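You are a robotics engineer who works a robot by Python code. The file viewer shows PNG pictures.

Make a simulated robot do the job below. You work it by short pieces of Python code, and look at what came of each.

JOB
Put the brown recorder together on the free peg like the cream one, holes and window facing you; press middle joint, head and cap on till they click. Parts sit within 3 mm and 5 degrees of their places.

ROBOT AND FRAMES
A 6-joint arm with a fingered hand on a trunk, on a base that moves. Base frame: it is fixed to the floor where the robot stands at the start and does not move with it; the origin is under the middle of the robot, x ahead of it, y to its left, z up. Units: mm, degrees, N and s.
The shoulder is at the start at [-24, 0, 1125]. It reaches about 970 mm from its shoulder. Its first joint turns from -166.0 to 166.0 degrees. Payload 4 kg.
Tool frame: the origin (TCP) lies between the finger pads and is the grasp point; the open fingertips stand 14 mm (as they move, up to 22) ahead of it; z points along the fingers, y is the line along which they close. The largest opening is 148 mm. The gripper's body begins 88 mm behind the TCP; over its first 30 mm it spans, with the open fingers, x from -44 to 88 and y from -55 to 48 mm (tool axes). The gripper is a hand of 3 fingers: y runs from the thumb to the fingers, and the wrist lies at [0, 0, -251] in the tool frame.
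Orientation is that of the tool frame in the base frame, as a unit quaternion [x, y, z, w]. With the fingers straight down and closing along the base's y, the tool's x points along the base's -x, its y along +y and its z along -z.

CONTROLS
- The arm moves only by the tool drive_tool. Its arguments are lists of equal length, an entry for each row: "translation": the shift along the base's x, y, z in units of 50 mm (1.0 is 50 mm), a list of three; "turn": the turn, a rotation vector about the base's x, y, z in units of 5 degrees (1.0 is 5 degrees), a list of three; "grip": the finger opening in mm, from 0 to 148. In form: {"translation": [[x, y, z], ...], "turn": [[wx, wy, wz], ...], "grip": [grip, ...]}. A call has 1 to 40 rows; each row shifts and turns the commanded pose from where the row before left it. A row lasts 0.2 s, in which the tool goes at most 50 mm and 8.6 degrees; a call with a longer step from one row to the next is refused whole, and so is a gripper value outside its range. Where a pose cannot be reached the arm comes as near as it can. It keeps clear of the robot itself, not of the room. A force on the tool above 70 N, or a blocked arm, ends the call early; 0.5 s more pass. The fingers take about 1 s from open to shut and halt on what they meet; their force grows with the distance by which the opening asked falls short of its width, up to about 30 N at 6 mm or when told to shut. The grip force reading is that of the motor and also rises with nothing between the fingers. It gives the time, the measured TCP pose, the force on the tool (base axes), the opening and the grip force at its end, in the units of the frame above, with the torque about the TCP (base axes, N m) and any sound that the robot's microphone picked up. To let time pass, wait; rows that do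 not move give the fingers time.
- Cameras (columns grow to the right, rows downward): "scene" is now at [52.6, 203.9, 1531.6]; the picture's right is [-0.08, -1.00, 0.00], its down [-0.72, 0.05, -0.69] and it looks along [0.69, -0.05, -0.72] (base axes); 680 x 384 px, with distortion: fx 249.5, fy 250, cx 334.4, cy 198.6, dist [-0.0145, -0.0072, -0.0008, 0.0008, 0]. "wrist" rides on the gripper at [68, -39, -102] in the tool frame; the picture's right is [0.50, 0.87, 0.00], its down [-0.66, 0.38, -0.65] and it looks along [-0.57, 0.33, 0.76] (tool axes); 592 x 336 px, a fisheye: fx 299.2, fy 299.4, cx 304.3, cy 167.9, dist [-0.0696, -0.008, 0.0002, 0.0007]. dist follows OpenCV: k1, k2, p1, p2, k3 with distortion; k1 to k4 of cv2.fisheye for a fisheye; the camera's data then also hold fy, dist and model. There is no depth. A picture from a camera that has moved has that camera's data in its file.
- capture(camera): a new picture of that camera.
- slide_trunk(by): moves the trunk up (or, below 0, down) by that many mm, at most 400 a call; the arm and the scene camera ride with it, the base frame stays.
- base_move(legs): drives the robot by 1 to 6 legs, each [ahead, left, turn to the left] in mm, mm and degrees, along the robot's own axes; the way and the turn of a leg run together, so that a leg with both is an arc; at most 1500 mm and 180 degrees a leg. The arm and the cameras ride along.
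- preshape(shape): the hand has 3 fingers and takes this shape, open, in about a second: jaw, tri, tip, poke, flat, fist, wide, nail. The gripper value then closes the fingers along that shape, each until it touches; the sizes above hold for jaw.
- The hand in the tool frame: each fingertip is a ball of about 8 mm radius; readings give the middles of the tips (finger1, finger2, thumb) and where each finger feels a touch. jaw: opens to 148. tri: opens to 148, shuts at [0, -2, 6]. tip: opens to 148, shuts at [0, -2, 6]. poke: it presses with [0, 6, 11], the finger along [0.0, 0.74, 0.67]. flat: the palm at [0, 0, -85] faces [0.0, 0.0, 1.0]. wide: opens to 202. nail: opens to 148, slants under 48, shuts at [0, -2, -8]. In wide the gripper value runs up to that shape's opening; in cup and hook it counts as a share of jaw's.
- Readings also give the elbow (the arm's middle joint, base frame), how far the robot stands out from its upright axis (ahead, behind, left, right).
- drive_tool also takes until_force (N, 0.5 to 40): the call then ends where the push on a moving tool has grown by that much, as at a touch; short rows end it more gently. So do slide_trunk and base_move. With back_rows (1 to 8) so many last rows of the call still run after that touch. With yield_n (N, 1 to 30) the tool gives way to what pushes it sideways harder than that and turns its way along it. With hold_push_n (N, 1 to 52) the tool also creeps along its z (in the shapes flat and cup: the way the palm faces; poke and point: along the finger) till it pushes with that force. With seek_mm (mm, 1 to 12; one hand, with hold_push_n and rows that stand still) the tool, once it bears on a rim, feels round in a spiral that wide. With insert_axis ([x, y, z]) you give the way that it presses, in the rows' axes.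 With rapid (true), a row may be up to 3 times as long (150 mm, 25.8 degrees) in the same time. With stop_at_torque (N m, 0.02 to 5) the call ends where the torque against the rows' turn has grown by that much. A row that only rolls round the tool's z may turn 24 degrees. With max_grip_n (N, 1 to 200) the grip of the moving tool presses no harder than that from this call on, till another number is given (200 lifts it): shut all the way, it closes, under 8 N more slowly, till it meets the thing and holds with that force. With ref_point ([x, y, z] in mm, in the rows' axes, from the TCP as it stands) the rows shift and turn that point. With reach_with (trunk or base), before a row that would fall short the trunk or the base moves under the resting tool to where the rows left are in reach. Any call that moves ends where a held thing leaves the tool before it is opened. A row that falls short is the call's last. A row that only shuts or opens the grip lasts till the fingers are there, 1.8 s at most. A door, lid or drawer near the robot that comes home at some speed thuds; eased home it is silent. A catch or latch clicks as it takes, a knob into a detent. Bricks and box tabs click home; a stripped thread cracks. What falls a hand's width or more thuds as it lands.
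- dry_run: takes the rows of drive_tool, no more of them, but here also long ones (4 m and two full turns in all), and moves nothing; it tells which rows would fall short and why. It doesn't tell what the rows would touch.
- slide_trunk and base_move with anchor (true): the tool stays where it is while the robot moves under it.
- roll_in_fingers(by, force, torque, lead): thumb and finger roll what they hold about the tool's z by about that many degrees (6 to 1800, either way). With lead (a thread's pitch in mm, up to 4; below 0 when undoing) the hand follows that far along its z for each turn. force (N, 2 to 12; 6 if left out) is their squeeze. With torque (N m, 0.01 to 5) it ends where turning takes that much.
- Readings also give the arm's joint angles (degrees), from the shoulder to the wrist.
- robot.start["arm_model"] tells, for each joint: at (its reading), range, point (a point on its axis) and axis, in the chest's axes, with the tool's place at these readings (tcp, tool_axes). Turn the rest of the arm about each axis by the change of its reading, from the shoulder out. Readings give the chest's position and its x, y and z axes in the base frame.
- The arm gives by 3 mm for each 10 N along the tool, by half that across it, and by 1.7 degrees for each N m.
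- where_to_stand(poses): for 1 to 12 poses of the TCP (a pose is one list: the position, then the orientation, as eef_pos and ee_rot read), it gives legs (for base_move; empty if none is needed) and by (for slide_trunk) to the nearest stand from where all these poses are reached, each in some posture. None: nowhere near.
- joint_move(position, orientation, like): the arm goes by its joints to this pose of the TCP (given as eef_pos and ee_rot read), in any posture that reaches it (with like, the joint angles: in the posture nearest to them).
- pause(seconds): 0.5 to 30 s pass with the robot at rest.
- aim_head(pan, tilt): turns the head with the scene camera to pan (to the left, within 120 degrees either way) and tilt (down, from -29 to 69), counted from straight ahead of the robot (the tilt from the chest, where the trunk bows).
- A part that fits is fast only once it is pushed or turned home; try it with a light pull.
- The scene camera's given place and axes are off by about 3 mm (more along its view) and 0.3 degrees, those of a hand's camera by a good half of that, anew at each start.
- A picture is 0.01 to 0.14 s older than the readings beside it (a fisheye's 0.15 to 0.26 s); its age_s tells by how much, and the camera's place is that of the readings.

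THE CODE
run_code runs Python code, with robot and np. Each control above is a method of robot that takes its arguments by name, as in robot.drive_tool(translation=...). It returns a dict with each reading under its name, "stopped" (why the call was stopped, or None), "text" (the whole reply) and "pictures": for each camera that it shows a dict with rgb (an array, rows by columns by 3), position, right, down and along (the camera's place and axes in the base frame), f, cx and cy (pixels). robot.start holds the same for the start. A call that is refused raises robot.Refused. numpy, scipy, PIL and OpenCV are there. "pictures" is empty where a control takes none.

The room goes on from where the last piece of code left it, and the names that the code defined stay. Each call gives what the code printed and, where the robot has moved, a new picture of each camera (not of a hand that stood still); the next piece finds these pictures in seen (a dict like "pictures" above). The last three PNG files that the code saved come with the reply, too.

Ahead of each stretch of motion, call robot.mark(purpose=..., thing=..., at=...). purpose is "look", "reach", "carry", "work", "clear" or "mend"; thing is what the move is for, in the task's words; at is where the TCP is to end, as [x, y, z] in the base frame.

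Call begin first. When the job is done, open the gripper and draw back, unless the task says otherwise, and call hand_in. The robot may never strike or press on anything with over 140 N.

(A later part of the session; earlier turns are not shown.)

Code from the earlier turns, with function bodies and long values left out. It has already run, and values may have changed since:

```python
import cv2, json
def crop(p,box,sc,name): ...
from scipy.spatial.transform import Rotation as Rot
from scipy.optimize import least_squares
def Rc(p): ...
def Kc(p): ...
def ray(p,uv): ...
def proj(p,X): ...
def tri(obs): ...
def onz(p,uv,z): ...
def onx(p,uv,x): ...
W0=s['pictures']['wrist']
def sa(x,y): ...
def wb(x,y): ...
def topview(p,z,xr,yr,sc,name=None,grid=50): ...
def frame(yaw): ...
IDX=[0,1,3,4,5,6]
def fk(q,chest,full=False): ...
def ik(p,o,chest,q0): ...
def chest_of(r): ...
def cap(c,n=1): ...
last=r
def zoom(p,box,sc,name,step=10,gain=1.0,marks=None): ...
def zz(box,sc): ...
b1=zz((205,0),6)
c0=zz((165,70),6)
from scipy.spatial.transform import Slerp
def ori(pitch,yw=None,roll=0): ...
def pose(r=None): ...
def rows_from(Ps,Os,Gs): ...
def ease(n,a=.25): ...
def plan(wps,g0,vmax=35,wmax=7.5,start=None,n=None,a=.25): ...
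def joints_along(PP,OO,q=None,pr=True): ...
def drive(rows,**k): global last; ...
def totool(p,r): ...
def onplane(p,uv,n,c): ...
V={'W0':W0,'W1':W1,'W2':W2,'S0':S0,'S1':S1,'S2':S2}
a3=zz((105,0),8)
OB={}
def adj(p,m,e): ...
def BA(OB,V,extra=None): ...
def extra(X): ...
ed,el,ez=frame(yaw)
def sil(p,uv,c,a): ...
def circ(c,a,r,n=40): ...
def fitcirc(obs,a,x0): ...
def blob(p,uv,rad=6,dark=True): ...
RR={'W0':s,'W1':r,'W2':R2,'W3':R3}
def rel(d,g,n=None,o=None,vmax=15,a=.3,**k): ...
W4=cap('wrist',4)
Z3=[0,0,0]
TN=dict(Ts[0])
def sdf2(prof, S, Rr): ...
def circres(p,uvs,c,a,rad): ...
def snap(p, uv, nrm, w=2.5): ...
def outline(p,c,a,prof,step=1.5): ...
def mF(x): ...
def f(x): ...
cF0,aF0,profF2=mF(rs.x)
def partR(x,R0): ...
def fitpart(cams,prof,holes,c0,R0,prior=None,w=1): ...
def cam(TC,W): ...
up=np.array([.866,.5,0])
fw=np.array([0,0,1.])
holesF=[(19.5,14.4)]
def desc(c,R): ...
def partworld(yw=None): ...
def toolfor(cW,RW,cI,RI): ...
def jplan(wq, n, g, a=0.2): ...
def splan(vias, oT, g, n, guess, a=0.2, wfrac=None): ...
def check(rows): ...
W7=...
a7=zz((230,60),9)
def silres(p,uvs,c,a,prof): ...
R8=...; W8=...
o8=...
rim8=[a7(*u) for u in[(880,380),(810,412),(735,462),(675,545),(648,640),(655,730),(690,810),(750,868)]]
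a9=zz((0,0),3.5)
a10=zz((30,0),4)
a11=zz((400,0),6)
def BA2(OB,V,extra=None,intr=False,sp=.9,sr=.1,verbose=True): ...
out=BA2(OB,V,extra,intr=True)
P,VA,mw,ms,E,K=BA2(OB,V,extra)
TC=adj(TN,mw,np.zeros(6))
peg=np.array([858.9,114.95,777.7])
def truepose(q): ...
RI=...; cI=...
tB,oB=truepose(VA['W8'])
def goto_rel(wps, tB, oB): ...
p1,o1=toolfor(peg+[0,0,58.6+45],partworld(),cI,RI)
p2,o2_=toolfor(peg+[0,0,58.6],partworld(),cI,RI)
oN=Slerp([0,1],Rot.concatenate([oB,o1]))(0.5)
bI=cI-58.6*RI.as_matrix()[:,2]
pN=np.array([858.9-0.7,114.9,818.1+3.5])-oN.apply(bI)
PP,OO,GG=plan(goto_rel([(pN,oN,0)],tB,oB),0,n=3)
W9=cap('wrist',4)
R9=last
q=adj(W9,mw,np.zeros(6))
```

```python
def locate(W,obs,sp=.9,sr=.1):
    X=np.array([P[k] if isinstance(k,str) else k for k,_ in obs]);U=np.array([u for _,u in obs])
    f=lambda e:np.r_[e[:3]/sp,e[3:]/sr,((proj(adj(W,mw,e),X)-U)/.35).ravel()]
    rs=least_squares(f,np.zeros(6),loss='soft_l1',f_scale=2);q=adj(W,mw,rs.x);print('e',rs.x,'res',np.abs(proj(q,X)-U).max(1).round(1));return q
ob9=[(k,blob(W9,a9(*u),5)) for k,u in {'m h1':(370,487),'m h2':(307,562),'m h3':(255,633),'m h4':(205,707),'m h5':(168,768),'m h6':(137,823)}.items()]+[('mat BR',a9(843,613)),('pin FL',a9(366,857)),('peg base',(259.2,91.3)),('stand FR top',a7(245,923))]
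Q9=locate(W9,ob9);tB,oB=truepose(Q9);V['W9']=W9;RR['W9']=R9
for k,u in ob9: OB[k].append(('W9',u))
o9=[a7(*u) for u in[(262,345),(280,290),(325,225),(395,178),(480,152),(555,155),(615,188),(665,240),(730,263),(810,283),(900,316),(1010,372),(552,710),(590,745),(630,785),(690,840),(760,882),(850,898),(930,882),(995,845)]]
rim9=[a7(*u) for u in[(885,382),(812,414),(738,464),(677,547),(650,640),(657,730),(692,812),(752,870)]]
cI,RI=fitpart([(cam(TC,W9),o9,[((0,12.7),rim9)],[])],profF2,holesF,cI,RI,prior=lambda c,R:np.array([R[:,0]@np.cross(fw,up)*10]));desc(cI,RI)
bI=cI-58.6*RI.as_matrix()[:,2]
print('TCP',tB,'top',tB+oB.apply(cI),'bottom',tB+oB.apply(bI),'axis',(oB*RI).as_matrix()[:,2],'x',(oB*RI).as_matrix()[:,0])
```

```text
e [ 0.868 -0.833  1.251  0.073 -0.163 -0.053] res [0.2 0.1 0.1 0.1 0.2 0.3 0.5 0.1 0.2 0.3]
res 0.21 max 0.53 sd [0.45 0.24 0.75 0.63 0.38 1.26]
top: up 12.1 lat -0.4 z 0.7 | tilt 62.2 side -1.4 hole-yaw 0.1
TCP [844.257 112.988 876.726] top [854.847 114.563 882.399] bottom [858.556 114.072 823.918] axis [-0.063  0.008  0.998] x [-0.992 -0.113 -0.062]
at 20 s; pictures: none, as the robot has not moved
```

```python
D=np.array([[0,0,0],[.4,.7,-2.5],[.5,.8,-6],[.6,.8,-10],[.9,.8,-15],[1.3,.7,-20],[1.8,.7,-25],[2.3,.6,-30],[2.8,.5,-35],[3.3,.5,-39],[3.6,.4,-42],[3.8,.4,-44.5],[3.9,.4,-46.5]])
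rows=dict(translation=(np.diff(D,axis=0)/50).tolist(),turn=[Z3]*(len(D)-1),grip=[0]*(len(D)-1))
drive(rows,until_force=2.5)
W10=cap('wrist',4);R10=last
zoom(W10,(230,60,360,175),9,'c.png',gain=1.7,marks=outline(TC,cI,-RI.as_matrix()[:,2],profF2))
```

```text
{'stopped': "stopped in row 7: the force on the tool changed by as much as was asked; the commanded pose now lies on the row's line, as far along as the tool got", 'eef_pos': [843.7, 113.4, 851.5], 'ee_rot': [0.915, 0.3, 0.264, 0.048], 'wrist_force': [1.3, 0.1, -0.9], 'torque': [0.01, 0.01, 0.01], 'gripper_width': 15.2, 'gripper_force': 7.3, 'fingertips': [[7.4, 3.6, 4.7], [-11.8, 7.0, 2.6], [-0.3, -13.4, 4.0]], 'joint angles': [-12.0, 37.2, 0.0, 110.5, 28.7, -7.1, 35.6]}
['touch: [[2.9, 1.1, 1.4], [-6.1, 5.5, 7.9], [2.2, -6.3, 6.5]]', "joints allow a turn about the tool's z of: [140.0, -210.0]", "stopped in row 7: the force on the tool changed by as much as was asked; the commanded pose now lies on the row's line, as far along as the tool got"]
at 22 s; pictures: scene, wrist, c.png
```

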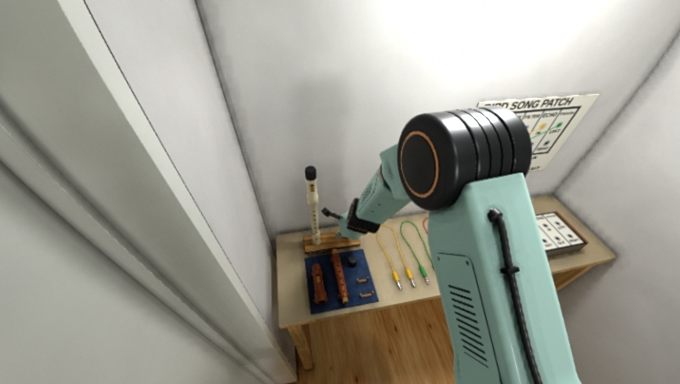

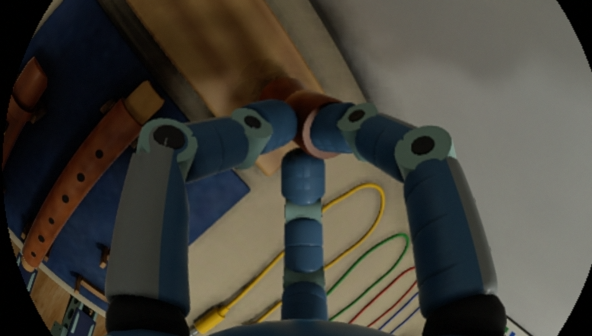

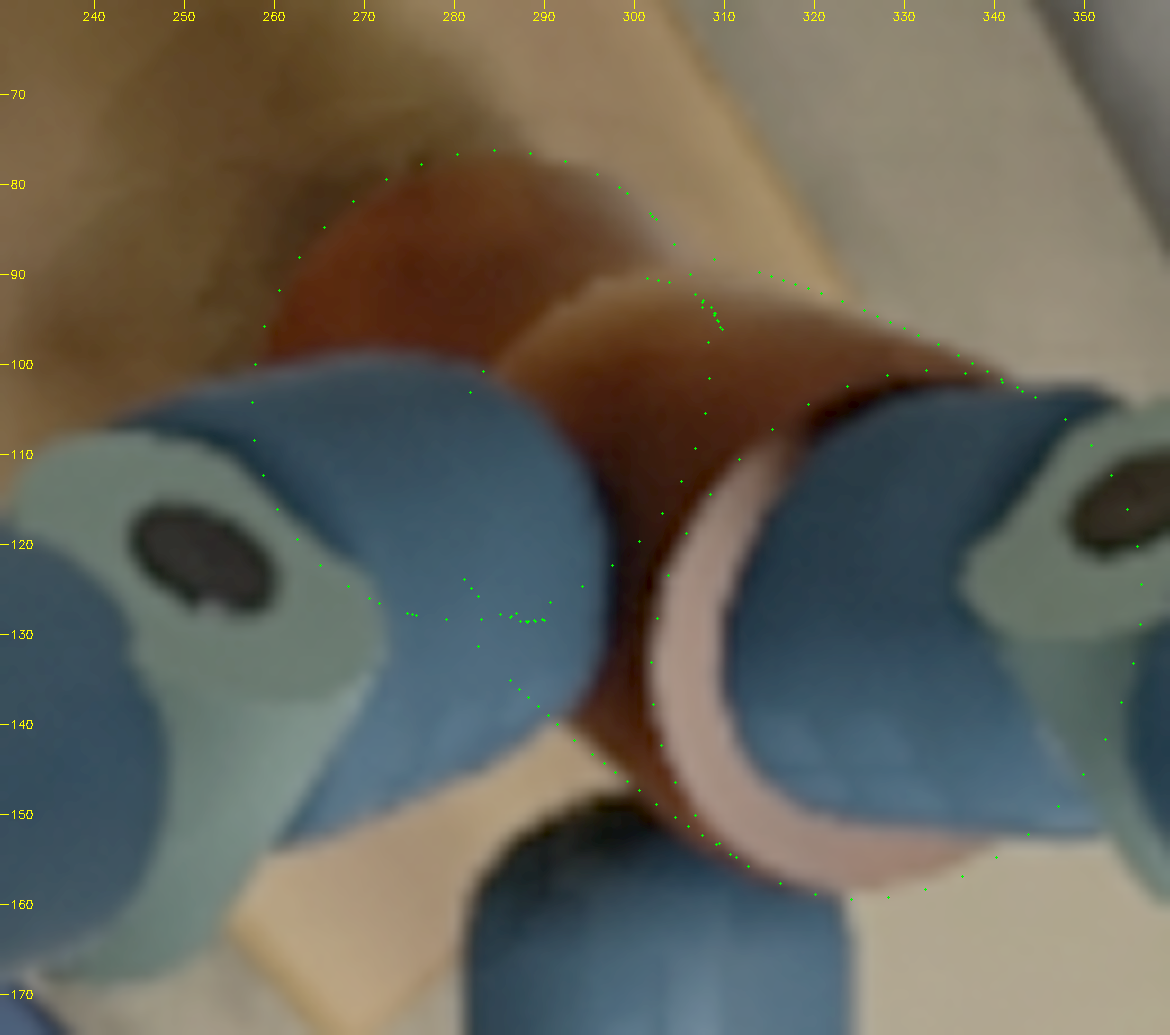

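```python
t,o=pose();top=t+o.apply(cI)
dR=Rot.from_rotvec(el*np.radians(2.8));o1=dR*o
p1=top+[1.9,-.1,-5]-o1.apply(cI);p2=top+[2.2,-.3,-23]-o1.apply(cI)
PP,OO,GG=plan([(p1,o1,0),(p2,o1,0)],0,vmax=4,wmax=1.2,a=.15);print(joints_along(PP,OO).round(1))
drive(rows_from(PP,OO,GG),until_force=3)
W10=cap('wrist',4);R10=last
zoom(W10,(230,60,360,175),9,'c.png',gain=1.7,marks=outline(TC,cI,-RI.as_matrix()[:,2],profF2))
```

```text
max joint step [ 0.075  0.616  1.071 15.357  1.644 15.379] end [-11.665  40.469 107.529  38.114  -4.79   25.95    0.   ] maxerr 4.313793955972088e-12
[[-11.9  37.3 110.6  26.9  -7.3  37.2   0. ]
 [-11.9  37.5 110.1  30.4  -6.4  33.7   0. ]
 [-11.8  37.8 109.   40.8  -4.8  23.3   0. ]
 [-11.7  38.1 108.1  56.1  -3.6   7.9   0. ]
 [-11.7  38.5 108.   52.5  -3.8  11.6   0. ]
 [-11.7  39.  107.9  48.5  -4.   15.6   0. ]
 [-11.7  39.5 107.8  44.2  -4.3  19.8   0. ]
 [-11.7  40.1 107.6  40.1  -4.6  24.    0. ]
 [-11.7  40.5 107.5  38.1  -4.8  25.9   0. ]]
{'stopped': "stopped in row 4: the force on the tool changed by as much as was asked; the commanded pose now lies on the row's line, as far along as the tool got", 'eef_pos': [844.3, 114.1, 851.2], 'ee_rot': [0.919, 0.307, 0.244, 0.047], 'wrist_force': [1.7, -0.4, -0.6], 'torque': [0.03, 0.04, 0.01], 'gripper_width': 15.3, 'gripper_force': 7.1, 'fingertips': [[7.3, 4.1, 3.5], [-11.8, 7.0, 2.6], [-0.3, -13.4, 4.0]], 'joint angles': [-12.0, 37.5, 0.0, 108.8, 54.1, -4.2, 9.5]}
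['touch: [[4.2, 1.6, 1.4], [-7.0, 6.6, 7.9], [2.4, -6.7, 7.1]]', "joints allow a turn about the tool's z of: [190.0, -180.0]", "stopped in row 4: the force on the tool changed by as much as was asked; the commanded pose now lies on the row's line, as far along as the tool got"]
at 23 s; pictures: scene, wrist, c.png
```

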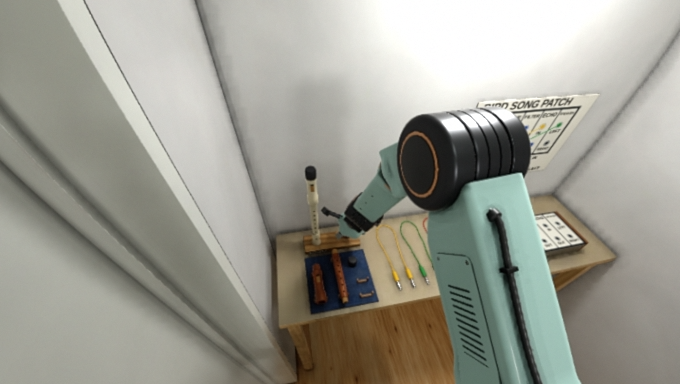

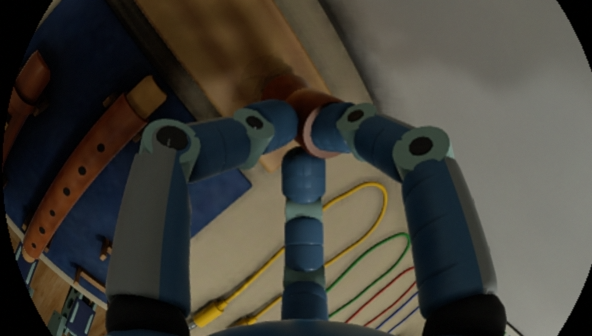

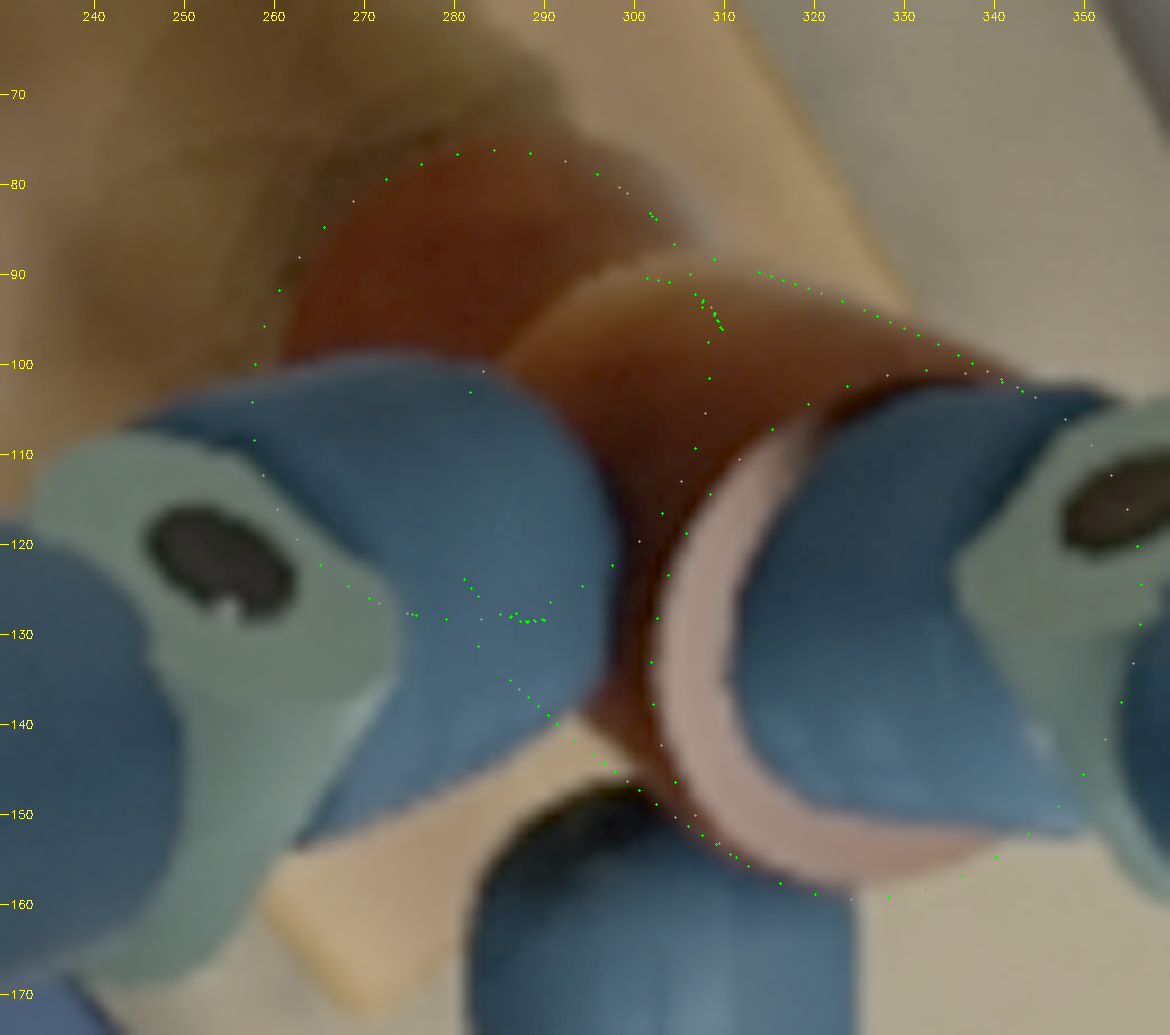

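```python
def autoobs(W,keys,rad=5,e=None):
    q=adj(W,mw,np.zeros(6) if e is None else e);out=[]
    for k in keys:
        u=proj(q,P[k]);x,y=int(round(u[0])),int(round(u[1]))
        if not(6<x<586 and 6<y<330): continue
        g=cv2.GaussianBlur(W['rgb'][...,0].astype(np.float32),(0,0),1.2)[y-4:y+5,x-4:x+5];j,i=np.unravel_index(g.argmin(),g.shape)
        out.append((k,blob(W,(x-4+i,y-4+j),rad)))
    return out
MH=['m h%d'%i for i in range(1,7)]
ob=autoobs(W10,MH[:5])+[('stand FR top',a7(370,1022))];print(ob)
zoom(W10,(200,120,300,220),8,'a.png',gain=1.4)
Q10=locate(W10,ob);tB,oB=truepose(Q10)
o10=[a7(*u) for u in[(280,355),(292,290),(335,220),(400,165),(490,138),(580,137),(660,168),(715,225),(760,255),(850,280),(940,322),(1025,372),(580,712),(615,745),(645,775),(700,835),(770,877),(850,888),(930,875),(990,843)]]
rim10=[a7(*u) for u in[(885,378),(812,410),(740,462),(682,545),(657,640),(662,730),(700,812),(760,868)]]
cJ,RJ=fitpart([(cam(TC,W10),o10,[((0,12.7),rim10)],[])],profF2,holesF,cI,RI,prior=lambda c,R:np.array([R[:,0]@np.cross(fw,up)*10]));desc(cJ,RJ)
print('TCP',tB,'top',tB+oB.apply(cJ),'bottom',tB+oB.apply(cJ-58.6*RJ.as_matrix()[:,2]),'axis',(oB*RJ).as_matrix()[:,2])
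```

```text
[('m h1', (np.float64(100.40828887977021), np.float64(147.40746819860485))), ('m h2', (np.float64(81.70035851311403), np.float64(170.1758286684697))), ('m h3', (np.float64(66.14076246334311), np.float64(191.02859237536657))), ('m h4', (np.float64(51.88320895522388), np.float64(212.62468905472636))), ('m h5', (np.float64(41.515014562619264), np.float64(229.7705132067892))), ('stand FR top', (270.6666666666667, 173.11111111111111))]
e [-0.687  0.029 -1.045 -0.032  0.02   0.04 ] res [0.1 0.1 0.1 0.  0.3 0.2]
res 0.2 max 0.55 sd [0.4  0.2  0.63 0.6  0.36 1.29]
top: up 12.5 lat -0.6 z 0.5 | tilt 64.3 side -1.3 hole-yaw -0.3
TCP [844.909 114.233 851.247] top [855.997 116.169 856.836] bottom [859.333 115.577 798.334] axis [-0.057  0.01   0.998]
at 23 s; pictures: a.png
```

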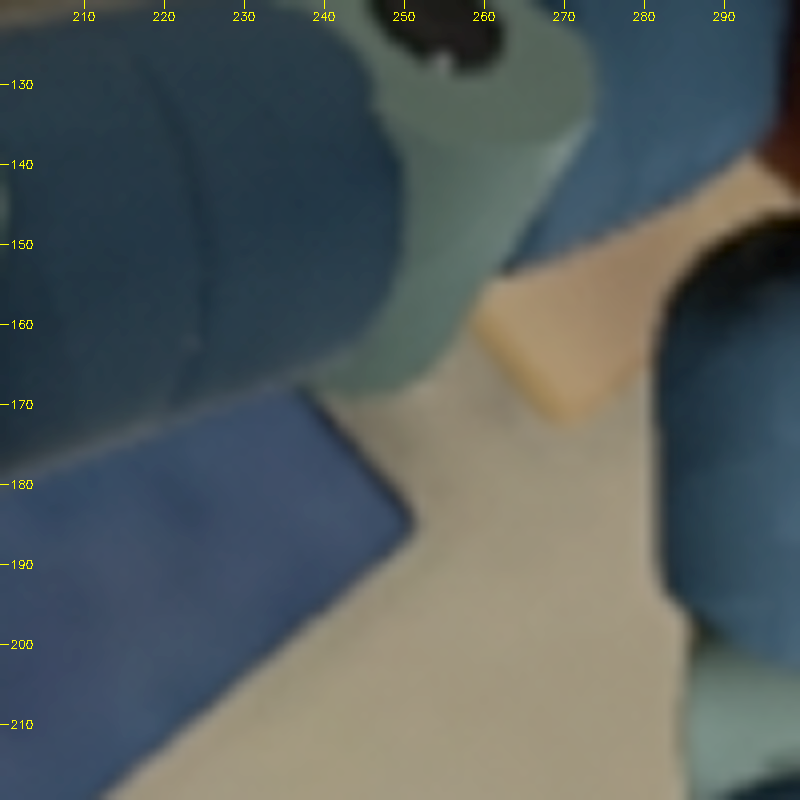

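```python
D=np.array([[0,0,0],[2.2,-.5,-1],[3.2,-.8,-4],[3.3,-.9,-8],[3.3,-.9,-12],[3.3,-.9,-16],[3.3,-.9,-19],[3.3,-.9,-21.5]])
rows=dict(translation=(np.diff(D,axis=0)/50).tolist(),turn=[Z3]*(len(D)-1),grip=[0]*(len(D)-1))
drive(rows,until_force=5)
W11=cap('wrist',4);R11=last
zoom(W11,(230,60,360,190),8,'c.png',gain=1.9,marks=outline(TC,cI,-RI.as_matrix()[:,2],profF2))
Q11=locate(W11,autoobs(W11,MH[:5]));tB,oB=truepose(Q11)
print('TCP',tB,'top',tB+oB.apply(cI),'bottom',tB+oB.apply(bI))
```

```text
{'stopped': "stopped in row 7: the force on the tool changed by as much as was asked; the commanded pose now lies on the row's line, as far along as the tool got", 'eef_pos': [848.7, 112.3, 832.8], 'ee_rot': [0.922, 0.3, 0.238, 0.045], 'wrist_force': [-3.0, 1.3, 1.0], 'torque': [-0.02, 0.04, -0.03], 'gripper_width': 15.9, 'gripper_force': 7.3, 'fingertips': [[5.9, 3.2, 3.7], [-11.8, 7.0, 2.6], [-0.3, -13.4, 4.0]], 'joint angles': [-11.7, 40.2, 0.0, 107.0, 50.4, -4.3, 13.8]}
['touch: [[2.5, 0.4, 2.1], [-6.9, 5.8, 6.6], [1.7, -8.4, 5.5]]', "joints allow a turn about the tool's z of: [170.0, -200.0]", "stopped in row 7: the force on the tool changed by as much as was asked; the commanded pose now lies on the row's line, as far along as the tool got"]
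e [ 0.628 -0.087  0.202 -0.007 -0.013  0.031] res [0.1 0.1 0.2 0.1 0.3]
TCP [848.211 113.162 832.782] top [859.091 114.749 837.874] bottom [859.681 113.916 779.282]
at 26 s; pictures: scene, wrist, c.png
```

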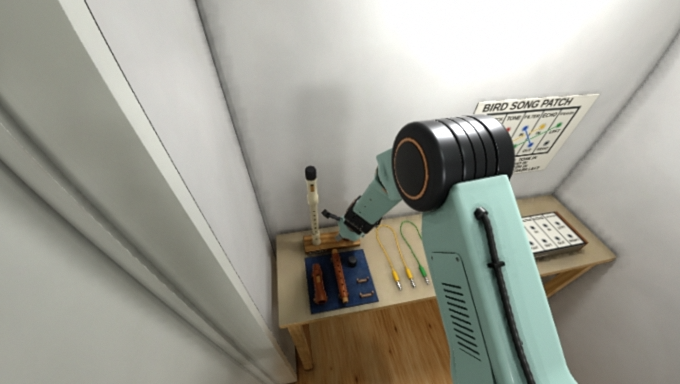

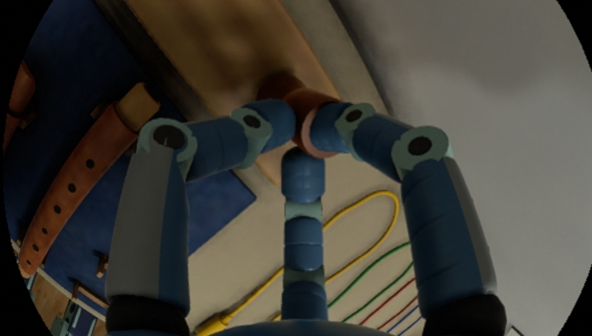

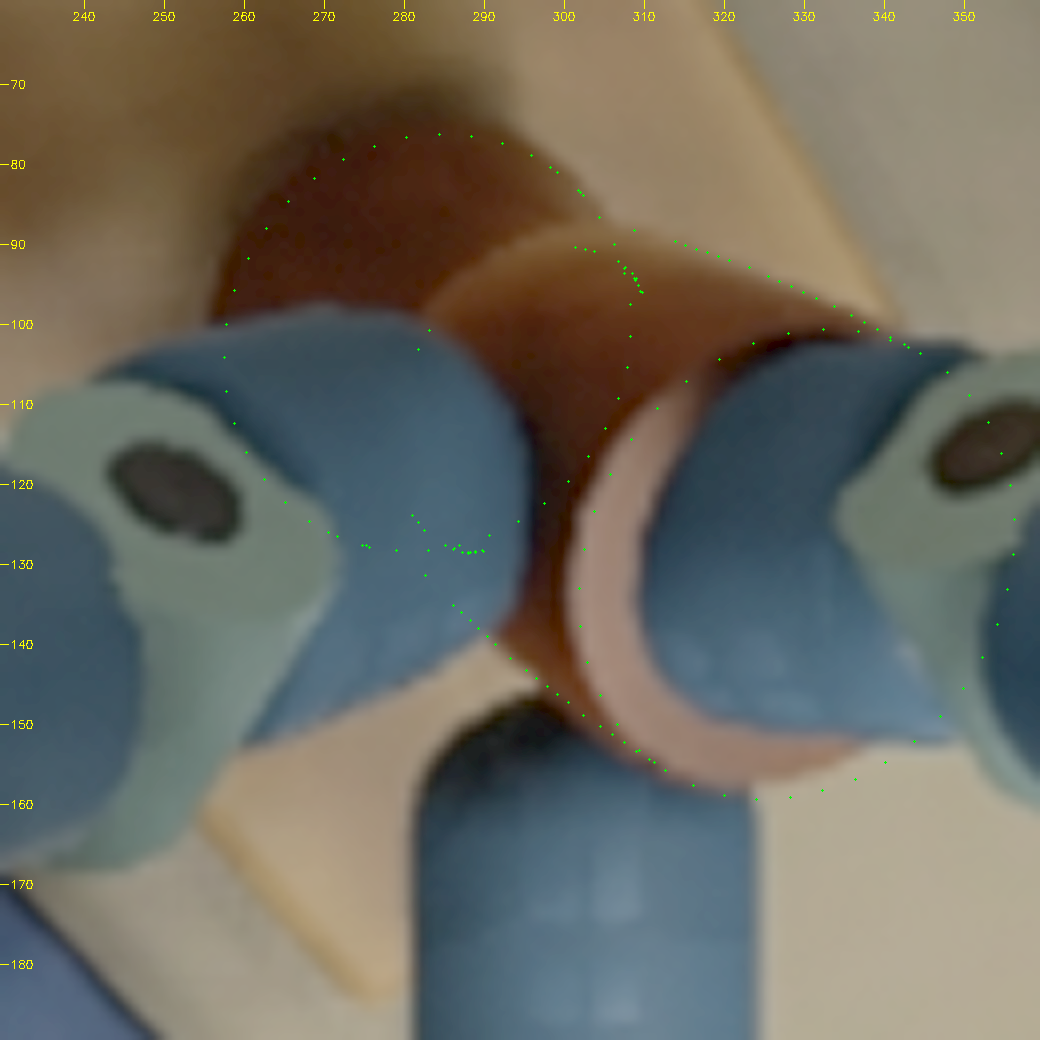

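```python
robot.mark(purpose="clear",thing="foot joint of the brown recorder",at=[815,110,880])
D=np.array([[0,0,0],[-.9,.4,-1.0],[-1.9,.3,-.5],[-2.9,.2,.3],[-2.9,.2,.3]])
drive(dict(translation=(np.diff(D,axis=0)/50).tolist(),turn=[Z3]*4,grip=[0,4,8,8]),until_force=8)
W12=cap('wrist',4);R12=last
zoom(W12,(230,60,380,190),7,'c.png',gain=1.9)
```

```text
{'stopped': None, 'eef_pos': [844.8, 112.8, 832.1], 'ee_rot': [0.923, 0.299, 0.239, 0.046], 'wrist_force': [1.9, 0.4, -1.2], 'torque': [0.01, 0.03, 0.02], 'gripper_width': 15.0, 'gripper_force': 8.2, 'fingertips': [[6.3, 4.3, 5.3], [-10.9, 6.3, 2.7], [-0.3, -13.4, 4.0]], 'joint angles': [-11.8, 39.9, 0.0, 107.5, 48.8, -4.6, 15.6]}
['touch: [[3.3, 2.0, 1.3], [-6.3, 6.1, 5.6], [2.4, -7.2, 5.8]]', "joints allow a turn about the tool's z of: [170.0, -200.0]"]
at 27 s; pictures: scene, wrist, c.png
```

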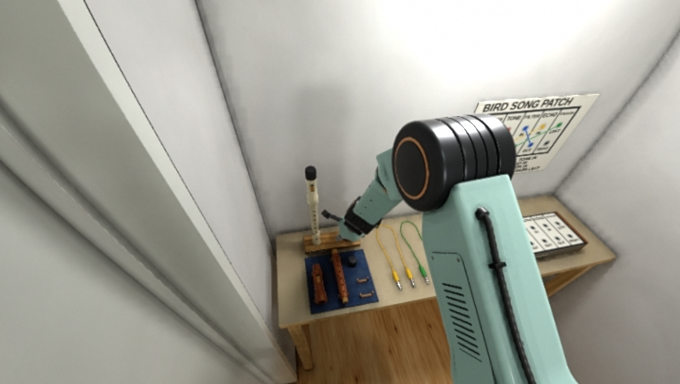

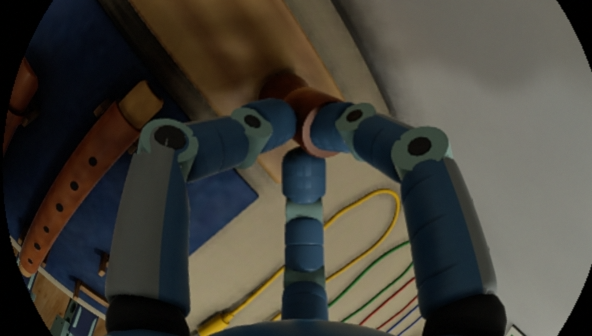

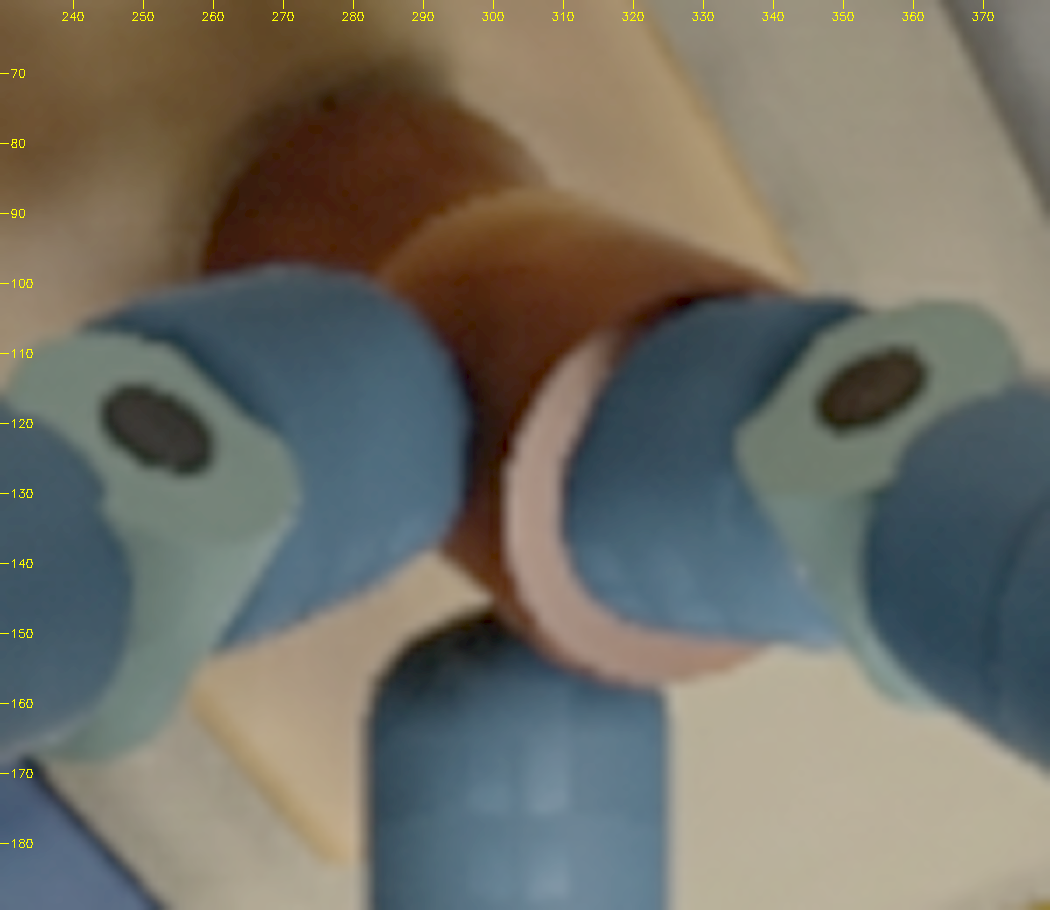

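```python
D=np.array([[0,0,0],[-1.5,-.15,.8],[-4.5,-.5,3],[-6,-.65,5.5],[-6.3,-.7,8]])
drive(dict(translation=(np.diff(D,axis=0)/50).tolist(),turn=[Z3]*4,grip=[13,19,19,19]),until_force=8)
W12=cap('wrist',4);R12=last
zoom(W12,(230,60,380,190),7,'c.png',gain=1.9)
```

```text
{'stopped': None, 'eef_pos': [839.1, 113.0, 840.9], 'ee_rot': [0.922, 0.3, 0.24, 0.046], 'wrist_force': [2.3, -0.1, 1.3], 'torque': [-0.02, -0.04, 0.04], 'gripper_width': 16.0, 'gripper_force': 0.0, 'fingertips': [[8.8, 5.3, 5.7], [-9.3, 5.6, 3.5], [-0.3, -13.4, 4.0]], 'joint angles': [-12.0, 38.4, 0.0, 109.2, 48.1, -4.7, 16.5]}
['touch: [[5.1, 2.5, 9.0], -, -]', "joints allow a turn about the tool's z of: [170.0, -200.0]"]
at 28 s; pictures: scene, wrist, c.png
```

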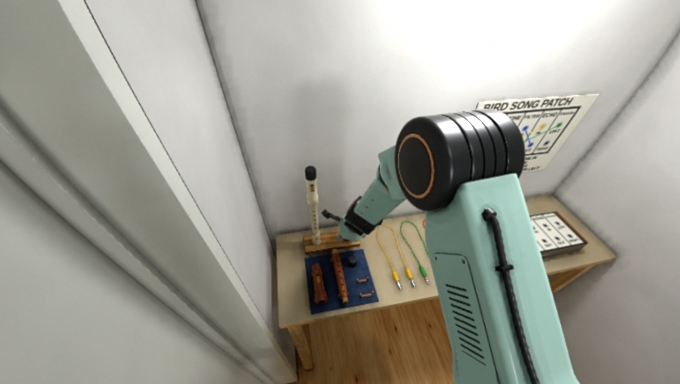

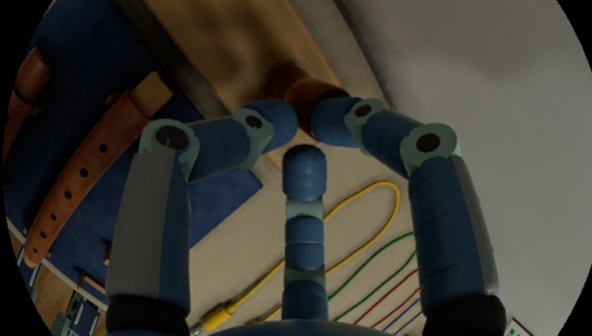

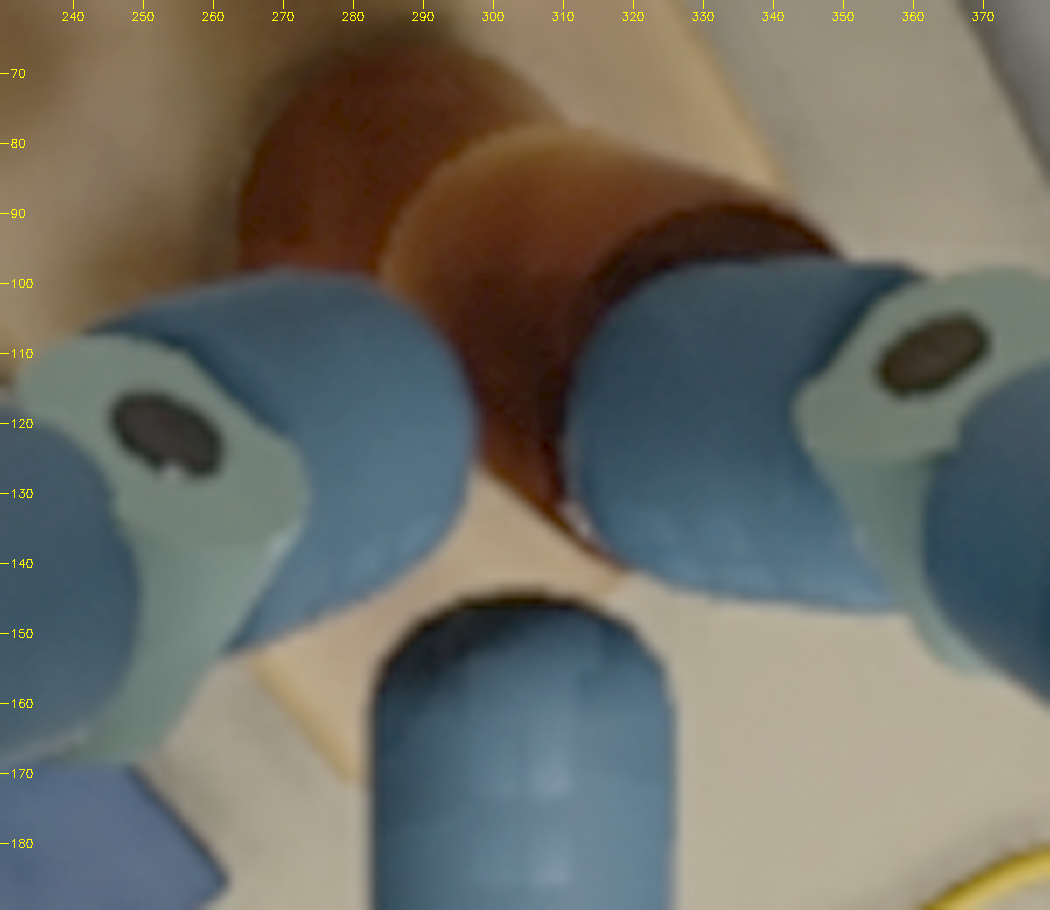

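```python
P,VA,mw,ms,E,K=BA2(OB,V,extra,verbose=False);TC=adj(TN,mw,np.zeros(6))
H=np.array([P[k] for k in MH]);print(H)
dM=H[0]-H[5];print('yaw',np.degrees(np.arctan2(dM[1],dM[0])),'pitch',np.degrees(dM[2]/np.linalg.norm(dM)))
dM[2]=0;dM/=np.linalg.norm(dM);cM=H.mean(0);cM[2]=788.7
b12=zz((0,0),3.5)
sets={'W9':(a9,[(443,317),(400,365),(340,430),(280,500),(220,585),(170,665),(130,745),(102,812),(512,412),(440,490),(380,560),(320,630),(260,705),(210,775),(170,835),(450,322),(485,285),(510,263),(510,397),(545,360),(574,325)]),
'W7':(a10,[(160,650),(110,720),(55,815),(5,900),(265,765),(215,835),(175,895),(135,955),(178,648),(205,610),(228,580),(255,740),(285,702),(315,665)]),
'W2':(a3,[(800,5),(760,95),(720,200),(680,295),(1062,5),(1000,120),(940,235),(890,355),(700,345),(680,400),(842,390),(825,430)]),
'W1':(b1,[(660,5),(610,90),(560,185),(512,295),(775,5),(720,110),(670,205),(605,335),(512,318),(497,358),(585,350),(560,390)])}
for v,(z_,L) in sets.items(): print(v,[tuple(np.round(sil(VA[v],z_(*u),cM,dM),1).tolist()) for u in L])
for v,uvs,x0 in (('W2',[a3(*u) for u in[(678,410),(700,450),(755,469),(805,455)]],[620,144,788.7,8]),('W2',[a3(*u) for u in[(680,310),(720,360),(790,385),(860,382)]],[634,145,788.7,10]),('W9',[a9(*u) for u in[(445,320),(455,350),(480,383),(510,408)]],[790,161,788.7,12]),('W9',[a9(*u) for u in[(525,262),(535,280),(555,305),(572,315)]],[810,163,788.7,9])):
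    def f(x): return circres(VA[v],uvs,cM+dM*x[0],dM,x[1])
    rs=least_squares(f,[(np.array(x0[:3])-cM)@dM,x0[3]],diff_step=1e-2);print(v,rs.x,rs.fun)
print(cM,(H-cM)@dM)
```

```text
cost 58.4 mw [-0.742  2.016  2.42   0.128 -0.144  0.185] sd [0.619 0.821 0.744 0.109 0.101 0.128] 
ms [ 0.339  3.192 -0.67  -0.102 -0.168  0.316] K [0. 0. 0. 0. 0.]
[[754.402 158.217 799.984]
 [734.86  156.219 800.515]
 [714.686 154.141 799.746]
 [691.856 151.608 799.806]
 [671.017 149.292 799.456]
 [650.085 147.015 799.251]]
yaw 6.1291351451766145 pitch 0.4006408593980085
W9 [(81.1, 11.8), (68.9, 11.4), (51.4, 11.8), (31.7, 12.4), (7.4, 12.1), (-17.6, 11.9), (-44.6, 10.8), (-70.0, 9.5), (79.8, -11.5), (59.1, -12.0), (39.9, -12.4), (18.8, -11.9), (-5.9, -11.2), (-31.4, -10.6), (-56.3, -9.8), (81.5, 10.1), (91.0, 10.4), (97.1, 10.2), (81.3, -9.2), (90.8, -8.7), (99.1, -7.6)]
W7 [(80.4, 12.2), (67.1, 12.2), (49.9, 11.5), (33.4, 11.9), (80.5, -12.0), (67.1, -11.8), (55.5, -11.6), (43.5, -11.0), (82.8, 10.1), (89.9, 10.3), (95.6, 10.5), (82.1, -8.5), (89.6, -8.7), (97.0, -8.9)]
W2 [(-36.5, 11.0), (-46.1, 11.2), (-57.6, 11.0), (-68.5, 11.4), (-29.0, -10.1), (-41.5, -9.8), (-54.5, -9.3), (-68.3, -9.7), (-73.4, 7.9), (-80.0, 7.9), (-73.7, -6.7), (-78.6, -6.7)]
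W1 [(-0.4, -10.3), (23.5, -11.8), (50.0, -12.5), (80.2, -11.6), (-11.9, 12.5), (17.2, 12.6), (43.6, 12.4), (80.1, 12.4), (85.7, -9.3), (96.7, -8.5), (85.8, 9.7), (97.9, 8.5)]
W2 [-80.132   7.424] [0.432 0.501 0.123 0.799]
W2 [-67.277  11.594] [0.154 0.415 0.152 0.369]
W9 [80.494 11.211] [0.214 0.236 0.121 0.105]
W9 [ 99.196 -11.459] [0.504 0.405 0.45  0.038]
[702.818 152.749 788.7  ] [ 51.873  32.23   11.949 -11.021 -31.988 -53.043]
at 28 s; pictures: none, as the robot has not moved
```

```python
lM=np.cross(ez,dM);axM=cM+0.4*lM;axM[2]=788.6
gM=axM-15*dM-7.3*lM+6*ez;oM=ori(90,6.1);print(gM)
t,o=pose()
PP,OO,GG,Q=splan([t+[-1,0,14],[815,116,874],[760,128,872],[700,141,845]],oM,(19,46),16,[-18,40,0,105,-6,28,108],wfrac=[0,0,.05,.35,1])
def worldcam(p_,o_):
    q=dict(TC);q['position']=p_+o_.apply(TC['position'])
    for k in('right','down','along'): q[k]=o_.apply(TC[k])
    return q
hole=peg+[0,0,39.1]-14.4*ed
for i,(p_,o_,q_) in enumerate(zip(PP,OO,Q)): print(i,p_.round(0),q_[IDX].round(0),proj(worldcam(p_,o_),[hole,peg+[0,0,58.6],peg]).round(0).tolist(),'cam-cream',np.linalg.norm((p_+o_.apply([75,-43.5,-112]))[:2]-[848,224.5]).round(0))
```

```text
[688.64  144.286 794.6  ]
0 [839. 113. 841.] [-12.  38. 109.  48.  -5.  17.] [[294.0, 122.0], [335.0, 114.0], [288.0, 91.0]] cam-cream 51.0
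1 [839. 113. 844.] [-12.  38. 109.  48.  -5.  17.] [[292.0, 120.0], [332.0, 112.0], [286.0, 91.0]] cam-cream 51.0
2 [839. 113. 851.] [-12.  37. 110.  48.  -5.  17.] [[287.0, 117.0], [325.0, 108.0], [282.0, 89.0]] cam-cream 52.0
3 [836. 113. 861.] [-12.  36. 111.  47.  -5.  17.] [[285.0, 111.0], [321.0, 102.0], [281.0, 86.0]] cam-cream 55.0
4 [825. 115. 870.] [-12.  33. 113.  46.  -4.  19.] [[296.0, 100.0], [329.0, 91.0], [291.0, 79.0]] cam-cream 61.0
5 [813. 116. 874.] [-12.  32. 115.  45.  -3.  22.] [[313.0, 92.0], [346.0, 82.0], [306.0, 73.0]] cam-cream 68.0
6 [802. 118. 874.] [-12.  31. 116.  42.  -2.  26.] [[333.0, 85.0], [365.0, 75.0], [325.0, 67.0]] cam-cream 74.0
7 [789. 121. 873.] [-12.  31. 117.  39.   0.  31.] [[355.0, 78.0], [387.0, 68.0], [346.0, 62.0]] cam-cream 80.0
8 [776. 124. 873.] [-12.  30. 118.  35.   3.  38.] [[378.0, 70.0], [409.0, 60.0], [368.0, 55.0]] cam-cream 85.0
9 [764. 127. 872.] [-12.  29. 118.  31.   6.  46.] [[401.0, 61.0], [431.0, 50.0], [389.0, 47.0]] cam-cream 88.0
10 [752. 130. 871.] [-12.  29. 118.  26.   9.  54.] [[422.0, 50.0], [451.0, 39.0], [409.0, 36.0]] cam-cream 91.0
11 [741. 132. 868.] [-13.  29. 118.  20.  12.  63.] [[444.0, 36.0], [473.0, 25.0], [430.0, 23.0]] cam-cream 91.0
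12 [729. 135. 863.] [-13.  30. 117.  14.  16.  73.] [[466.0, 19.0], [495.0, 8.0], [450.0, 6.0]] cam-cream 90.0
13 [718. 137. 857.] [-15.  31. 115.   7.  20.  85.] [[487.0, 0.0], [516.0, -10.0], [468.0, -15.0]] cam-cream 88.0
14 [708. 139. 851.] [-16.  32. 113.   1.  24.  96.] [[503.0, -18.0], [532.0, -27.0], [480.0, -35.0]] cam-cream 86.0
15 [703. 140. 847.] [-17.  33. 112.  -3.  26. 103.] [[512.0, -30.0], [542.0, -38.0], [487.0, -48.0]] cam-cream 85.0
16 [700. 141. 845.] [-18.  33. 112.  -5.  28. 106.] [[515.0, -35.0], [545.0, -42.0], [489.0, -54.0]] cam-cream 84.0
at 28 s; pictures: none, as the robot has not moved
```

```python
pL,oL,qL=PP[9],OO[9],Q[9]
PP,OO,GG,Q=splan([t+[-1,0,14],[815,116,874],pL],oL,(19,36),9,qL,wfrac=[0,0,.16,1])
GG[:3]=[19,22,25];GG[3:]=np.linspace(28,46,len(GG)-3)
robot.mark(purpose="reach",thing="middle joint",at=gM.round(1).tolist())
rows=rows_from(PP,OO,GG)
if check(rows):
    drive(rows);W13=cap('wrist',6);R13=last
    q=adj(W13,mw,np.zeros(6))
    zoom(W13,(350,10,470,100),10,'a.png',gain=1.5,marks=outline(q,peg+[0,0,58.6],-ez,profF2))
    zoom(W13,(0,0,592,336),2,'b.png',gain=1.4,step=50,marks=proj(q,list(P.values())))
```

```text
9 rows; max turn 3.8 max step 14.0
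every row is in reach
fingertips at the last pose, as now bent (base frame): [[776.0, 126.0, 871.0], [759.0, 119.0, 866.0], [760.0, 139.0, 868.0]]
{'stopped': None, 'eef_pos': [764.0, 127.8, 873.0], 'ee_rot': [0.958, 0.223, 0.177, -0.036], 'wrist_force': [-0.1, 0.1, -0.3], 'torque': [0.0, -0.02, -0.01], 'gripper_width': 46.2, 'gripper_force': 0.0, 'fingertips': [[26.5, 14.5, 5.9], [-26.8, 15.5, 6.5], [-0.3, -30.7, 5.6]], 'joint angles': [-12.2, 29.2, 0.0, 117.9, 30.7, 5.9, 45.4]}
["joints allow a turn about the tool's z of: [130.0, -220.0]"]
at 30 s; pictures: scene, wrist, a.png, b.png
```

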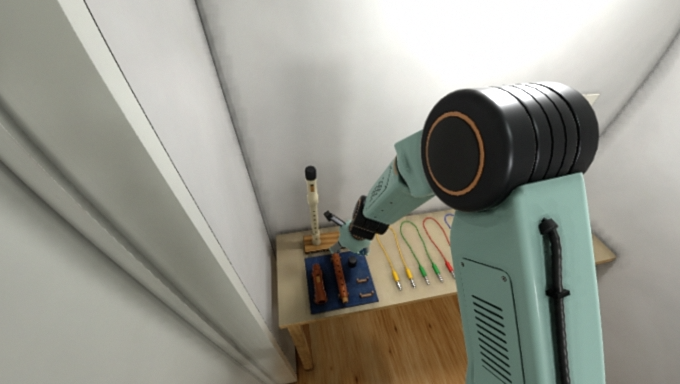

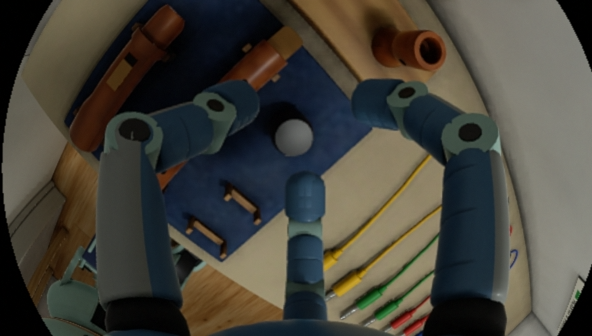

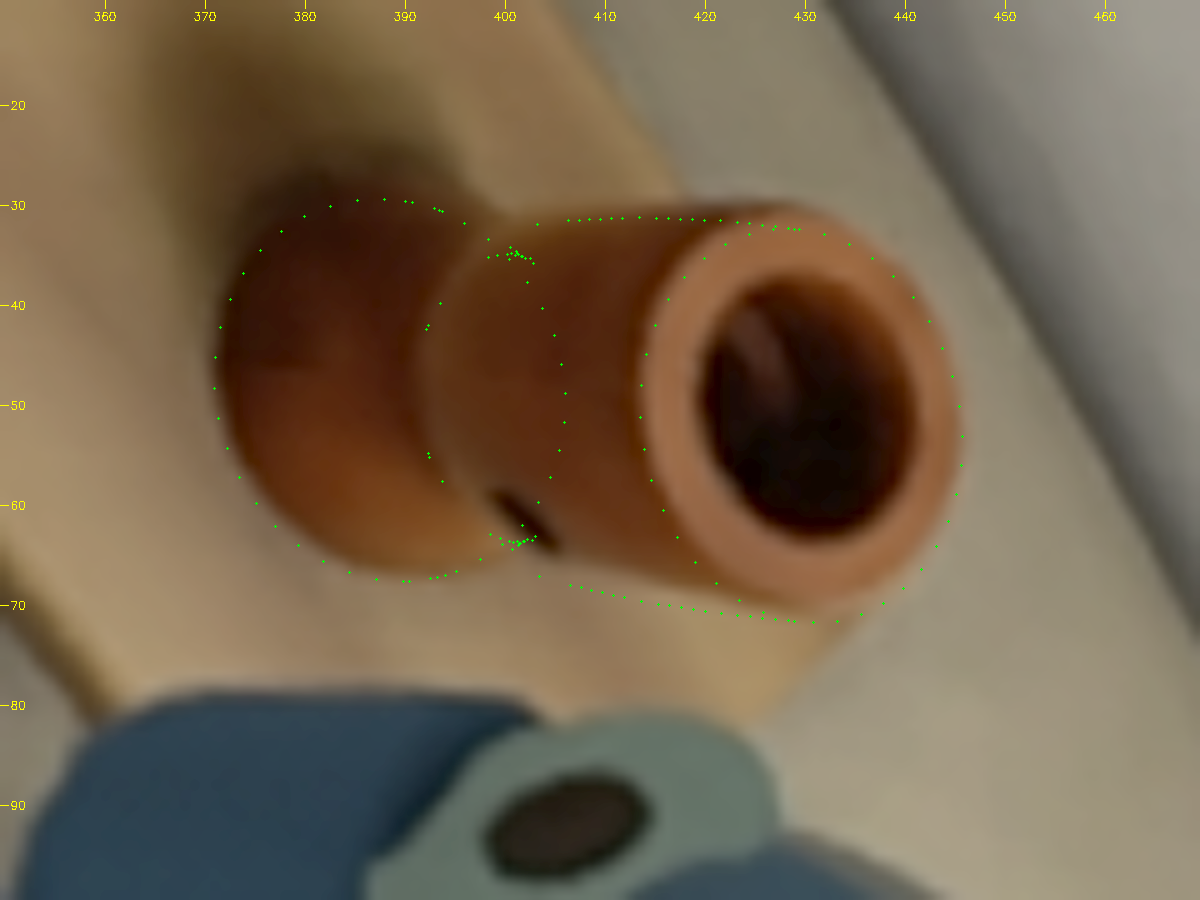

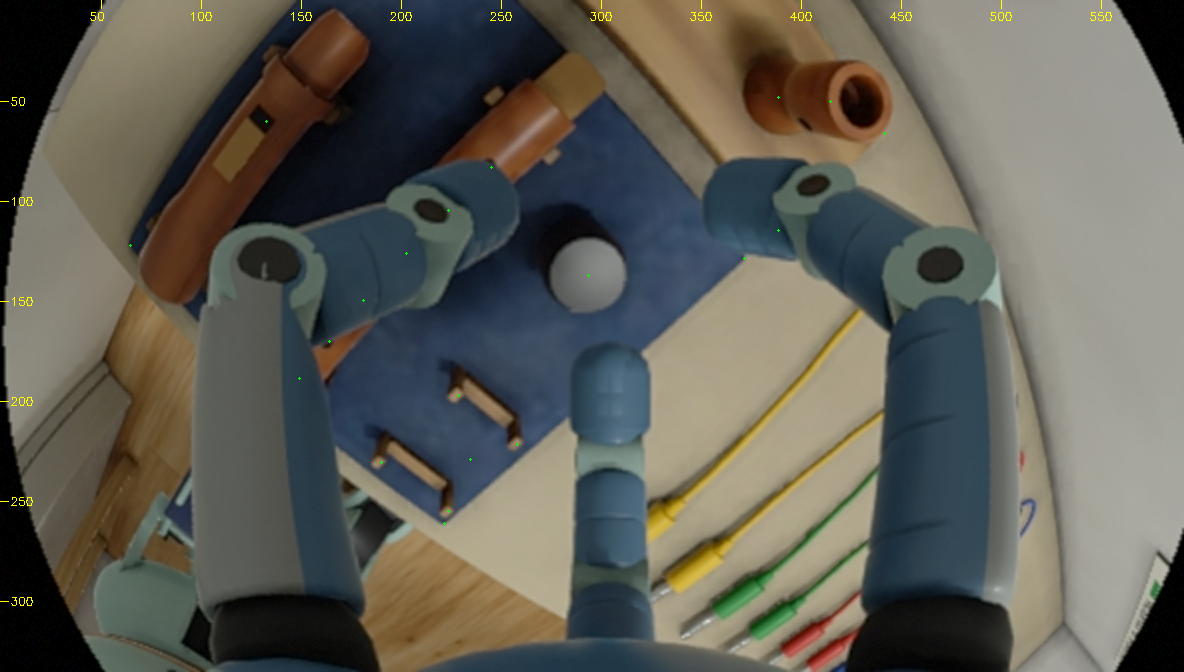

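```python
h2=zz((0,0),2);a13=zz((350,10),10)
zoom(W13,(170,170,280,275),9,'a.png',gain=1.4);zoom(W13,(55,0,205,160),6,'b.png',gain=1.5)
ob13=[('pin FL',h2(454,395)),('pin FR',h2(514,443)),('pin NL',h2(378,462)),('pin NR',h2(446,511)),('cap top',h2(587,275)),('window',h2(261,119))]
Q13=locate(W13,ob13)
o13=[a13(*u) for u in[(217,400),(235,460),(285,525),(350,570),(420,583),(480,568),(220,330),(520,215),(600,205),(700,200),(790,200),(580,565),(660,578),(750,597)]]
rimo=[a13(*u) for u in[(780,212),(720,240),(665,305),(641,390),(655,480),(705,555),(770,600),(830,607),(900,575),(948,505),(964,420),(945,330),(895,255),(840,220)]]
rimi=[a13(*u) for u in[(795,275),(740,297),(705,355),(700,420),(725,485),(775,533),(825,542),(880,515),(915,455),(915,385),(885,320),(840,285)]]
for rad in (8.7,):
    cW,RW=fitpart([(Q13,o13,[((0,12.7),rimo),((0,rad),rimi)],[(0,a13(526,521))])],profF2,holesF,peg+[0,0,58.6],partworld(),prior=lambda c,R:np.r_[R[:2,2]*30,(c[2]-836.3)/2])
    M=RW.as_matrix();print(cW,'axis',M[:,2],'hole yaw',np.degrees(np.arctan2(-M[1,0],-M[0,0])))
zoom(W13,(350,10,470,100),10,'c.png',gain=1.5,marks=np.vstack([outline(Q13,cW,-M[:,2],profF2),proj(Q13,[cW-19.5*M[:,2]+14.4*M[:,0]])]))
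```

```text
e [ 0.434 -0.876 -1.097  0.054 -0.056  0.016] res [0.5 0.5 0.2 0.3 0.8 0.4]
res 0.24 max 0.94 sd [0.21 0.16 0.35 0.23 0.19 1.07]
[859.845 115.043 836.072] axis [0.006 0.013 1.   ] hole yaw 8.359819182607342
at 30 s; pictures: a.png, b.png, c.png
```

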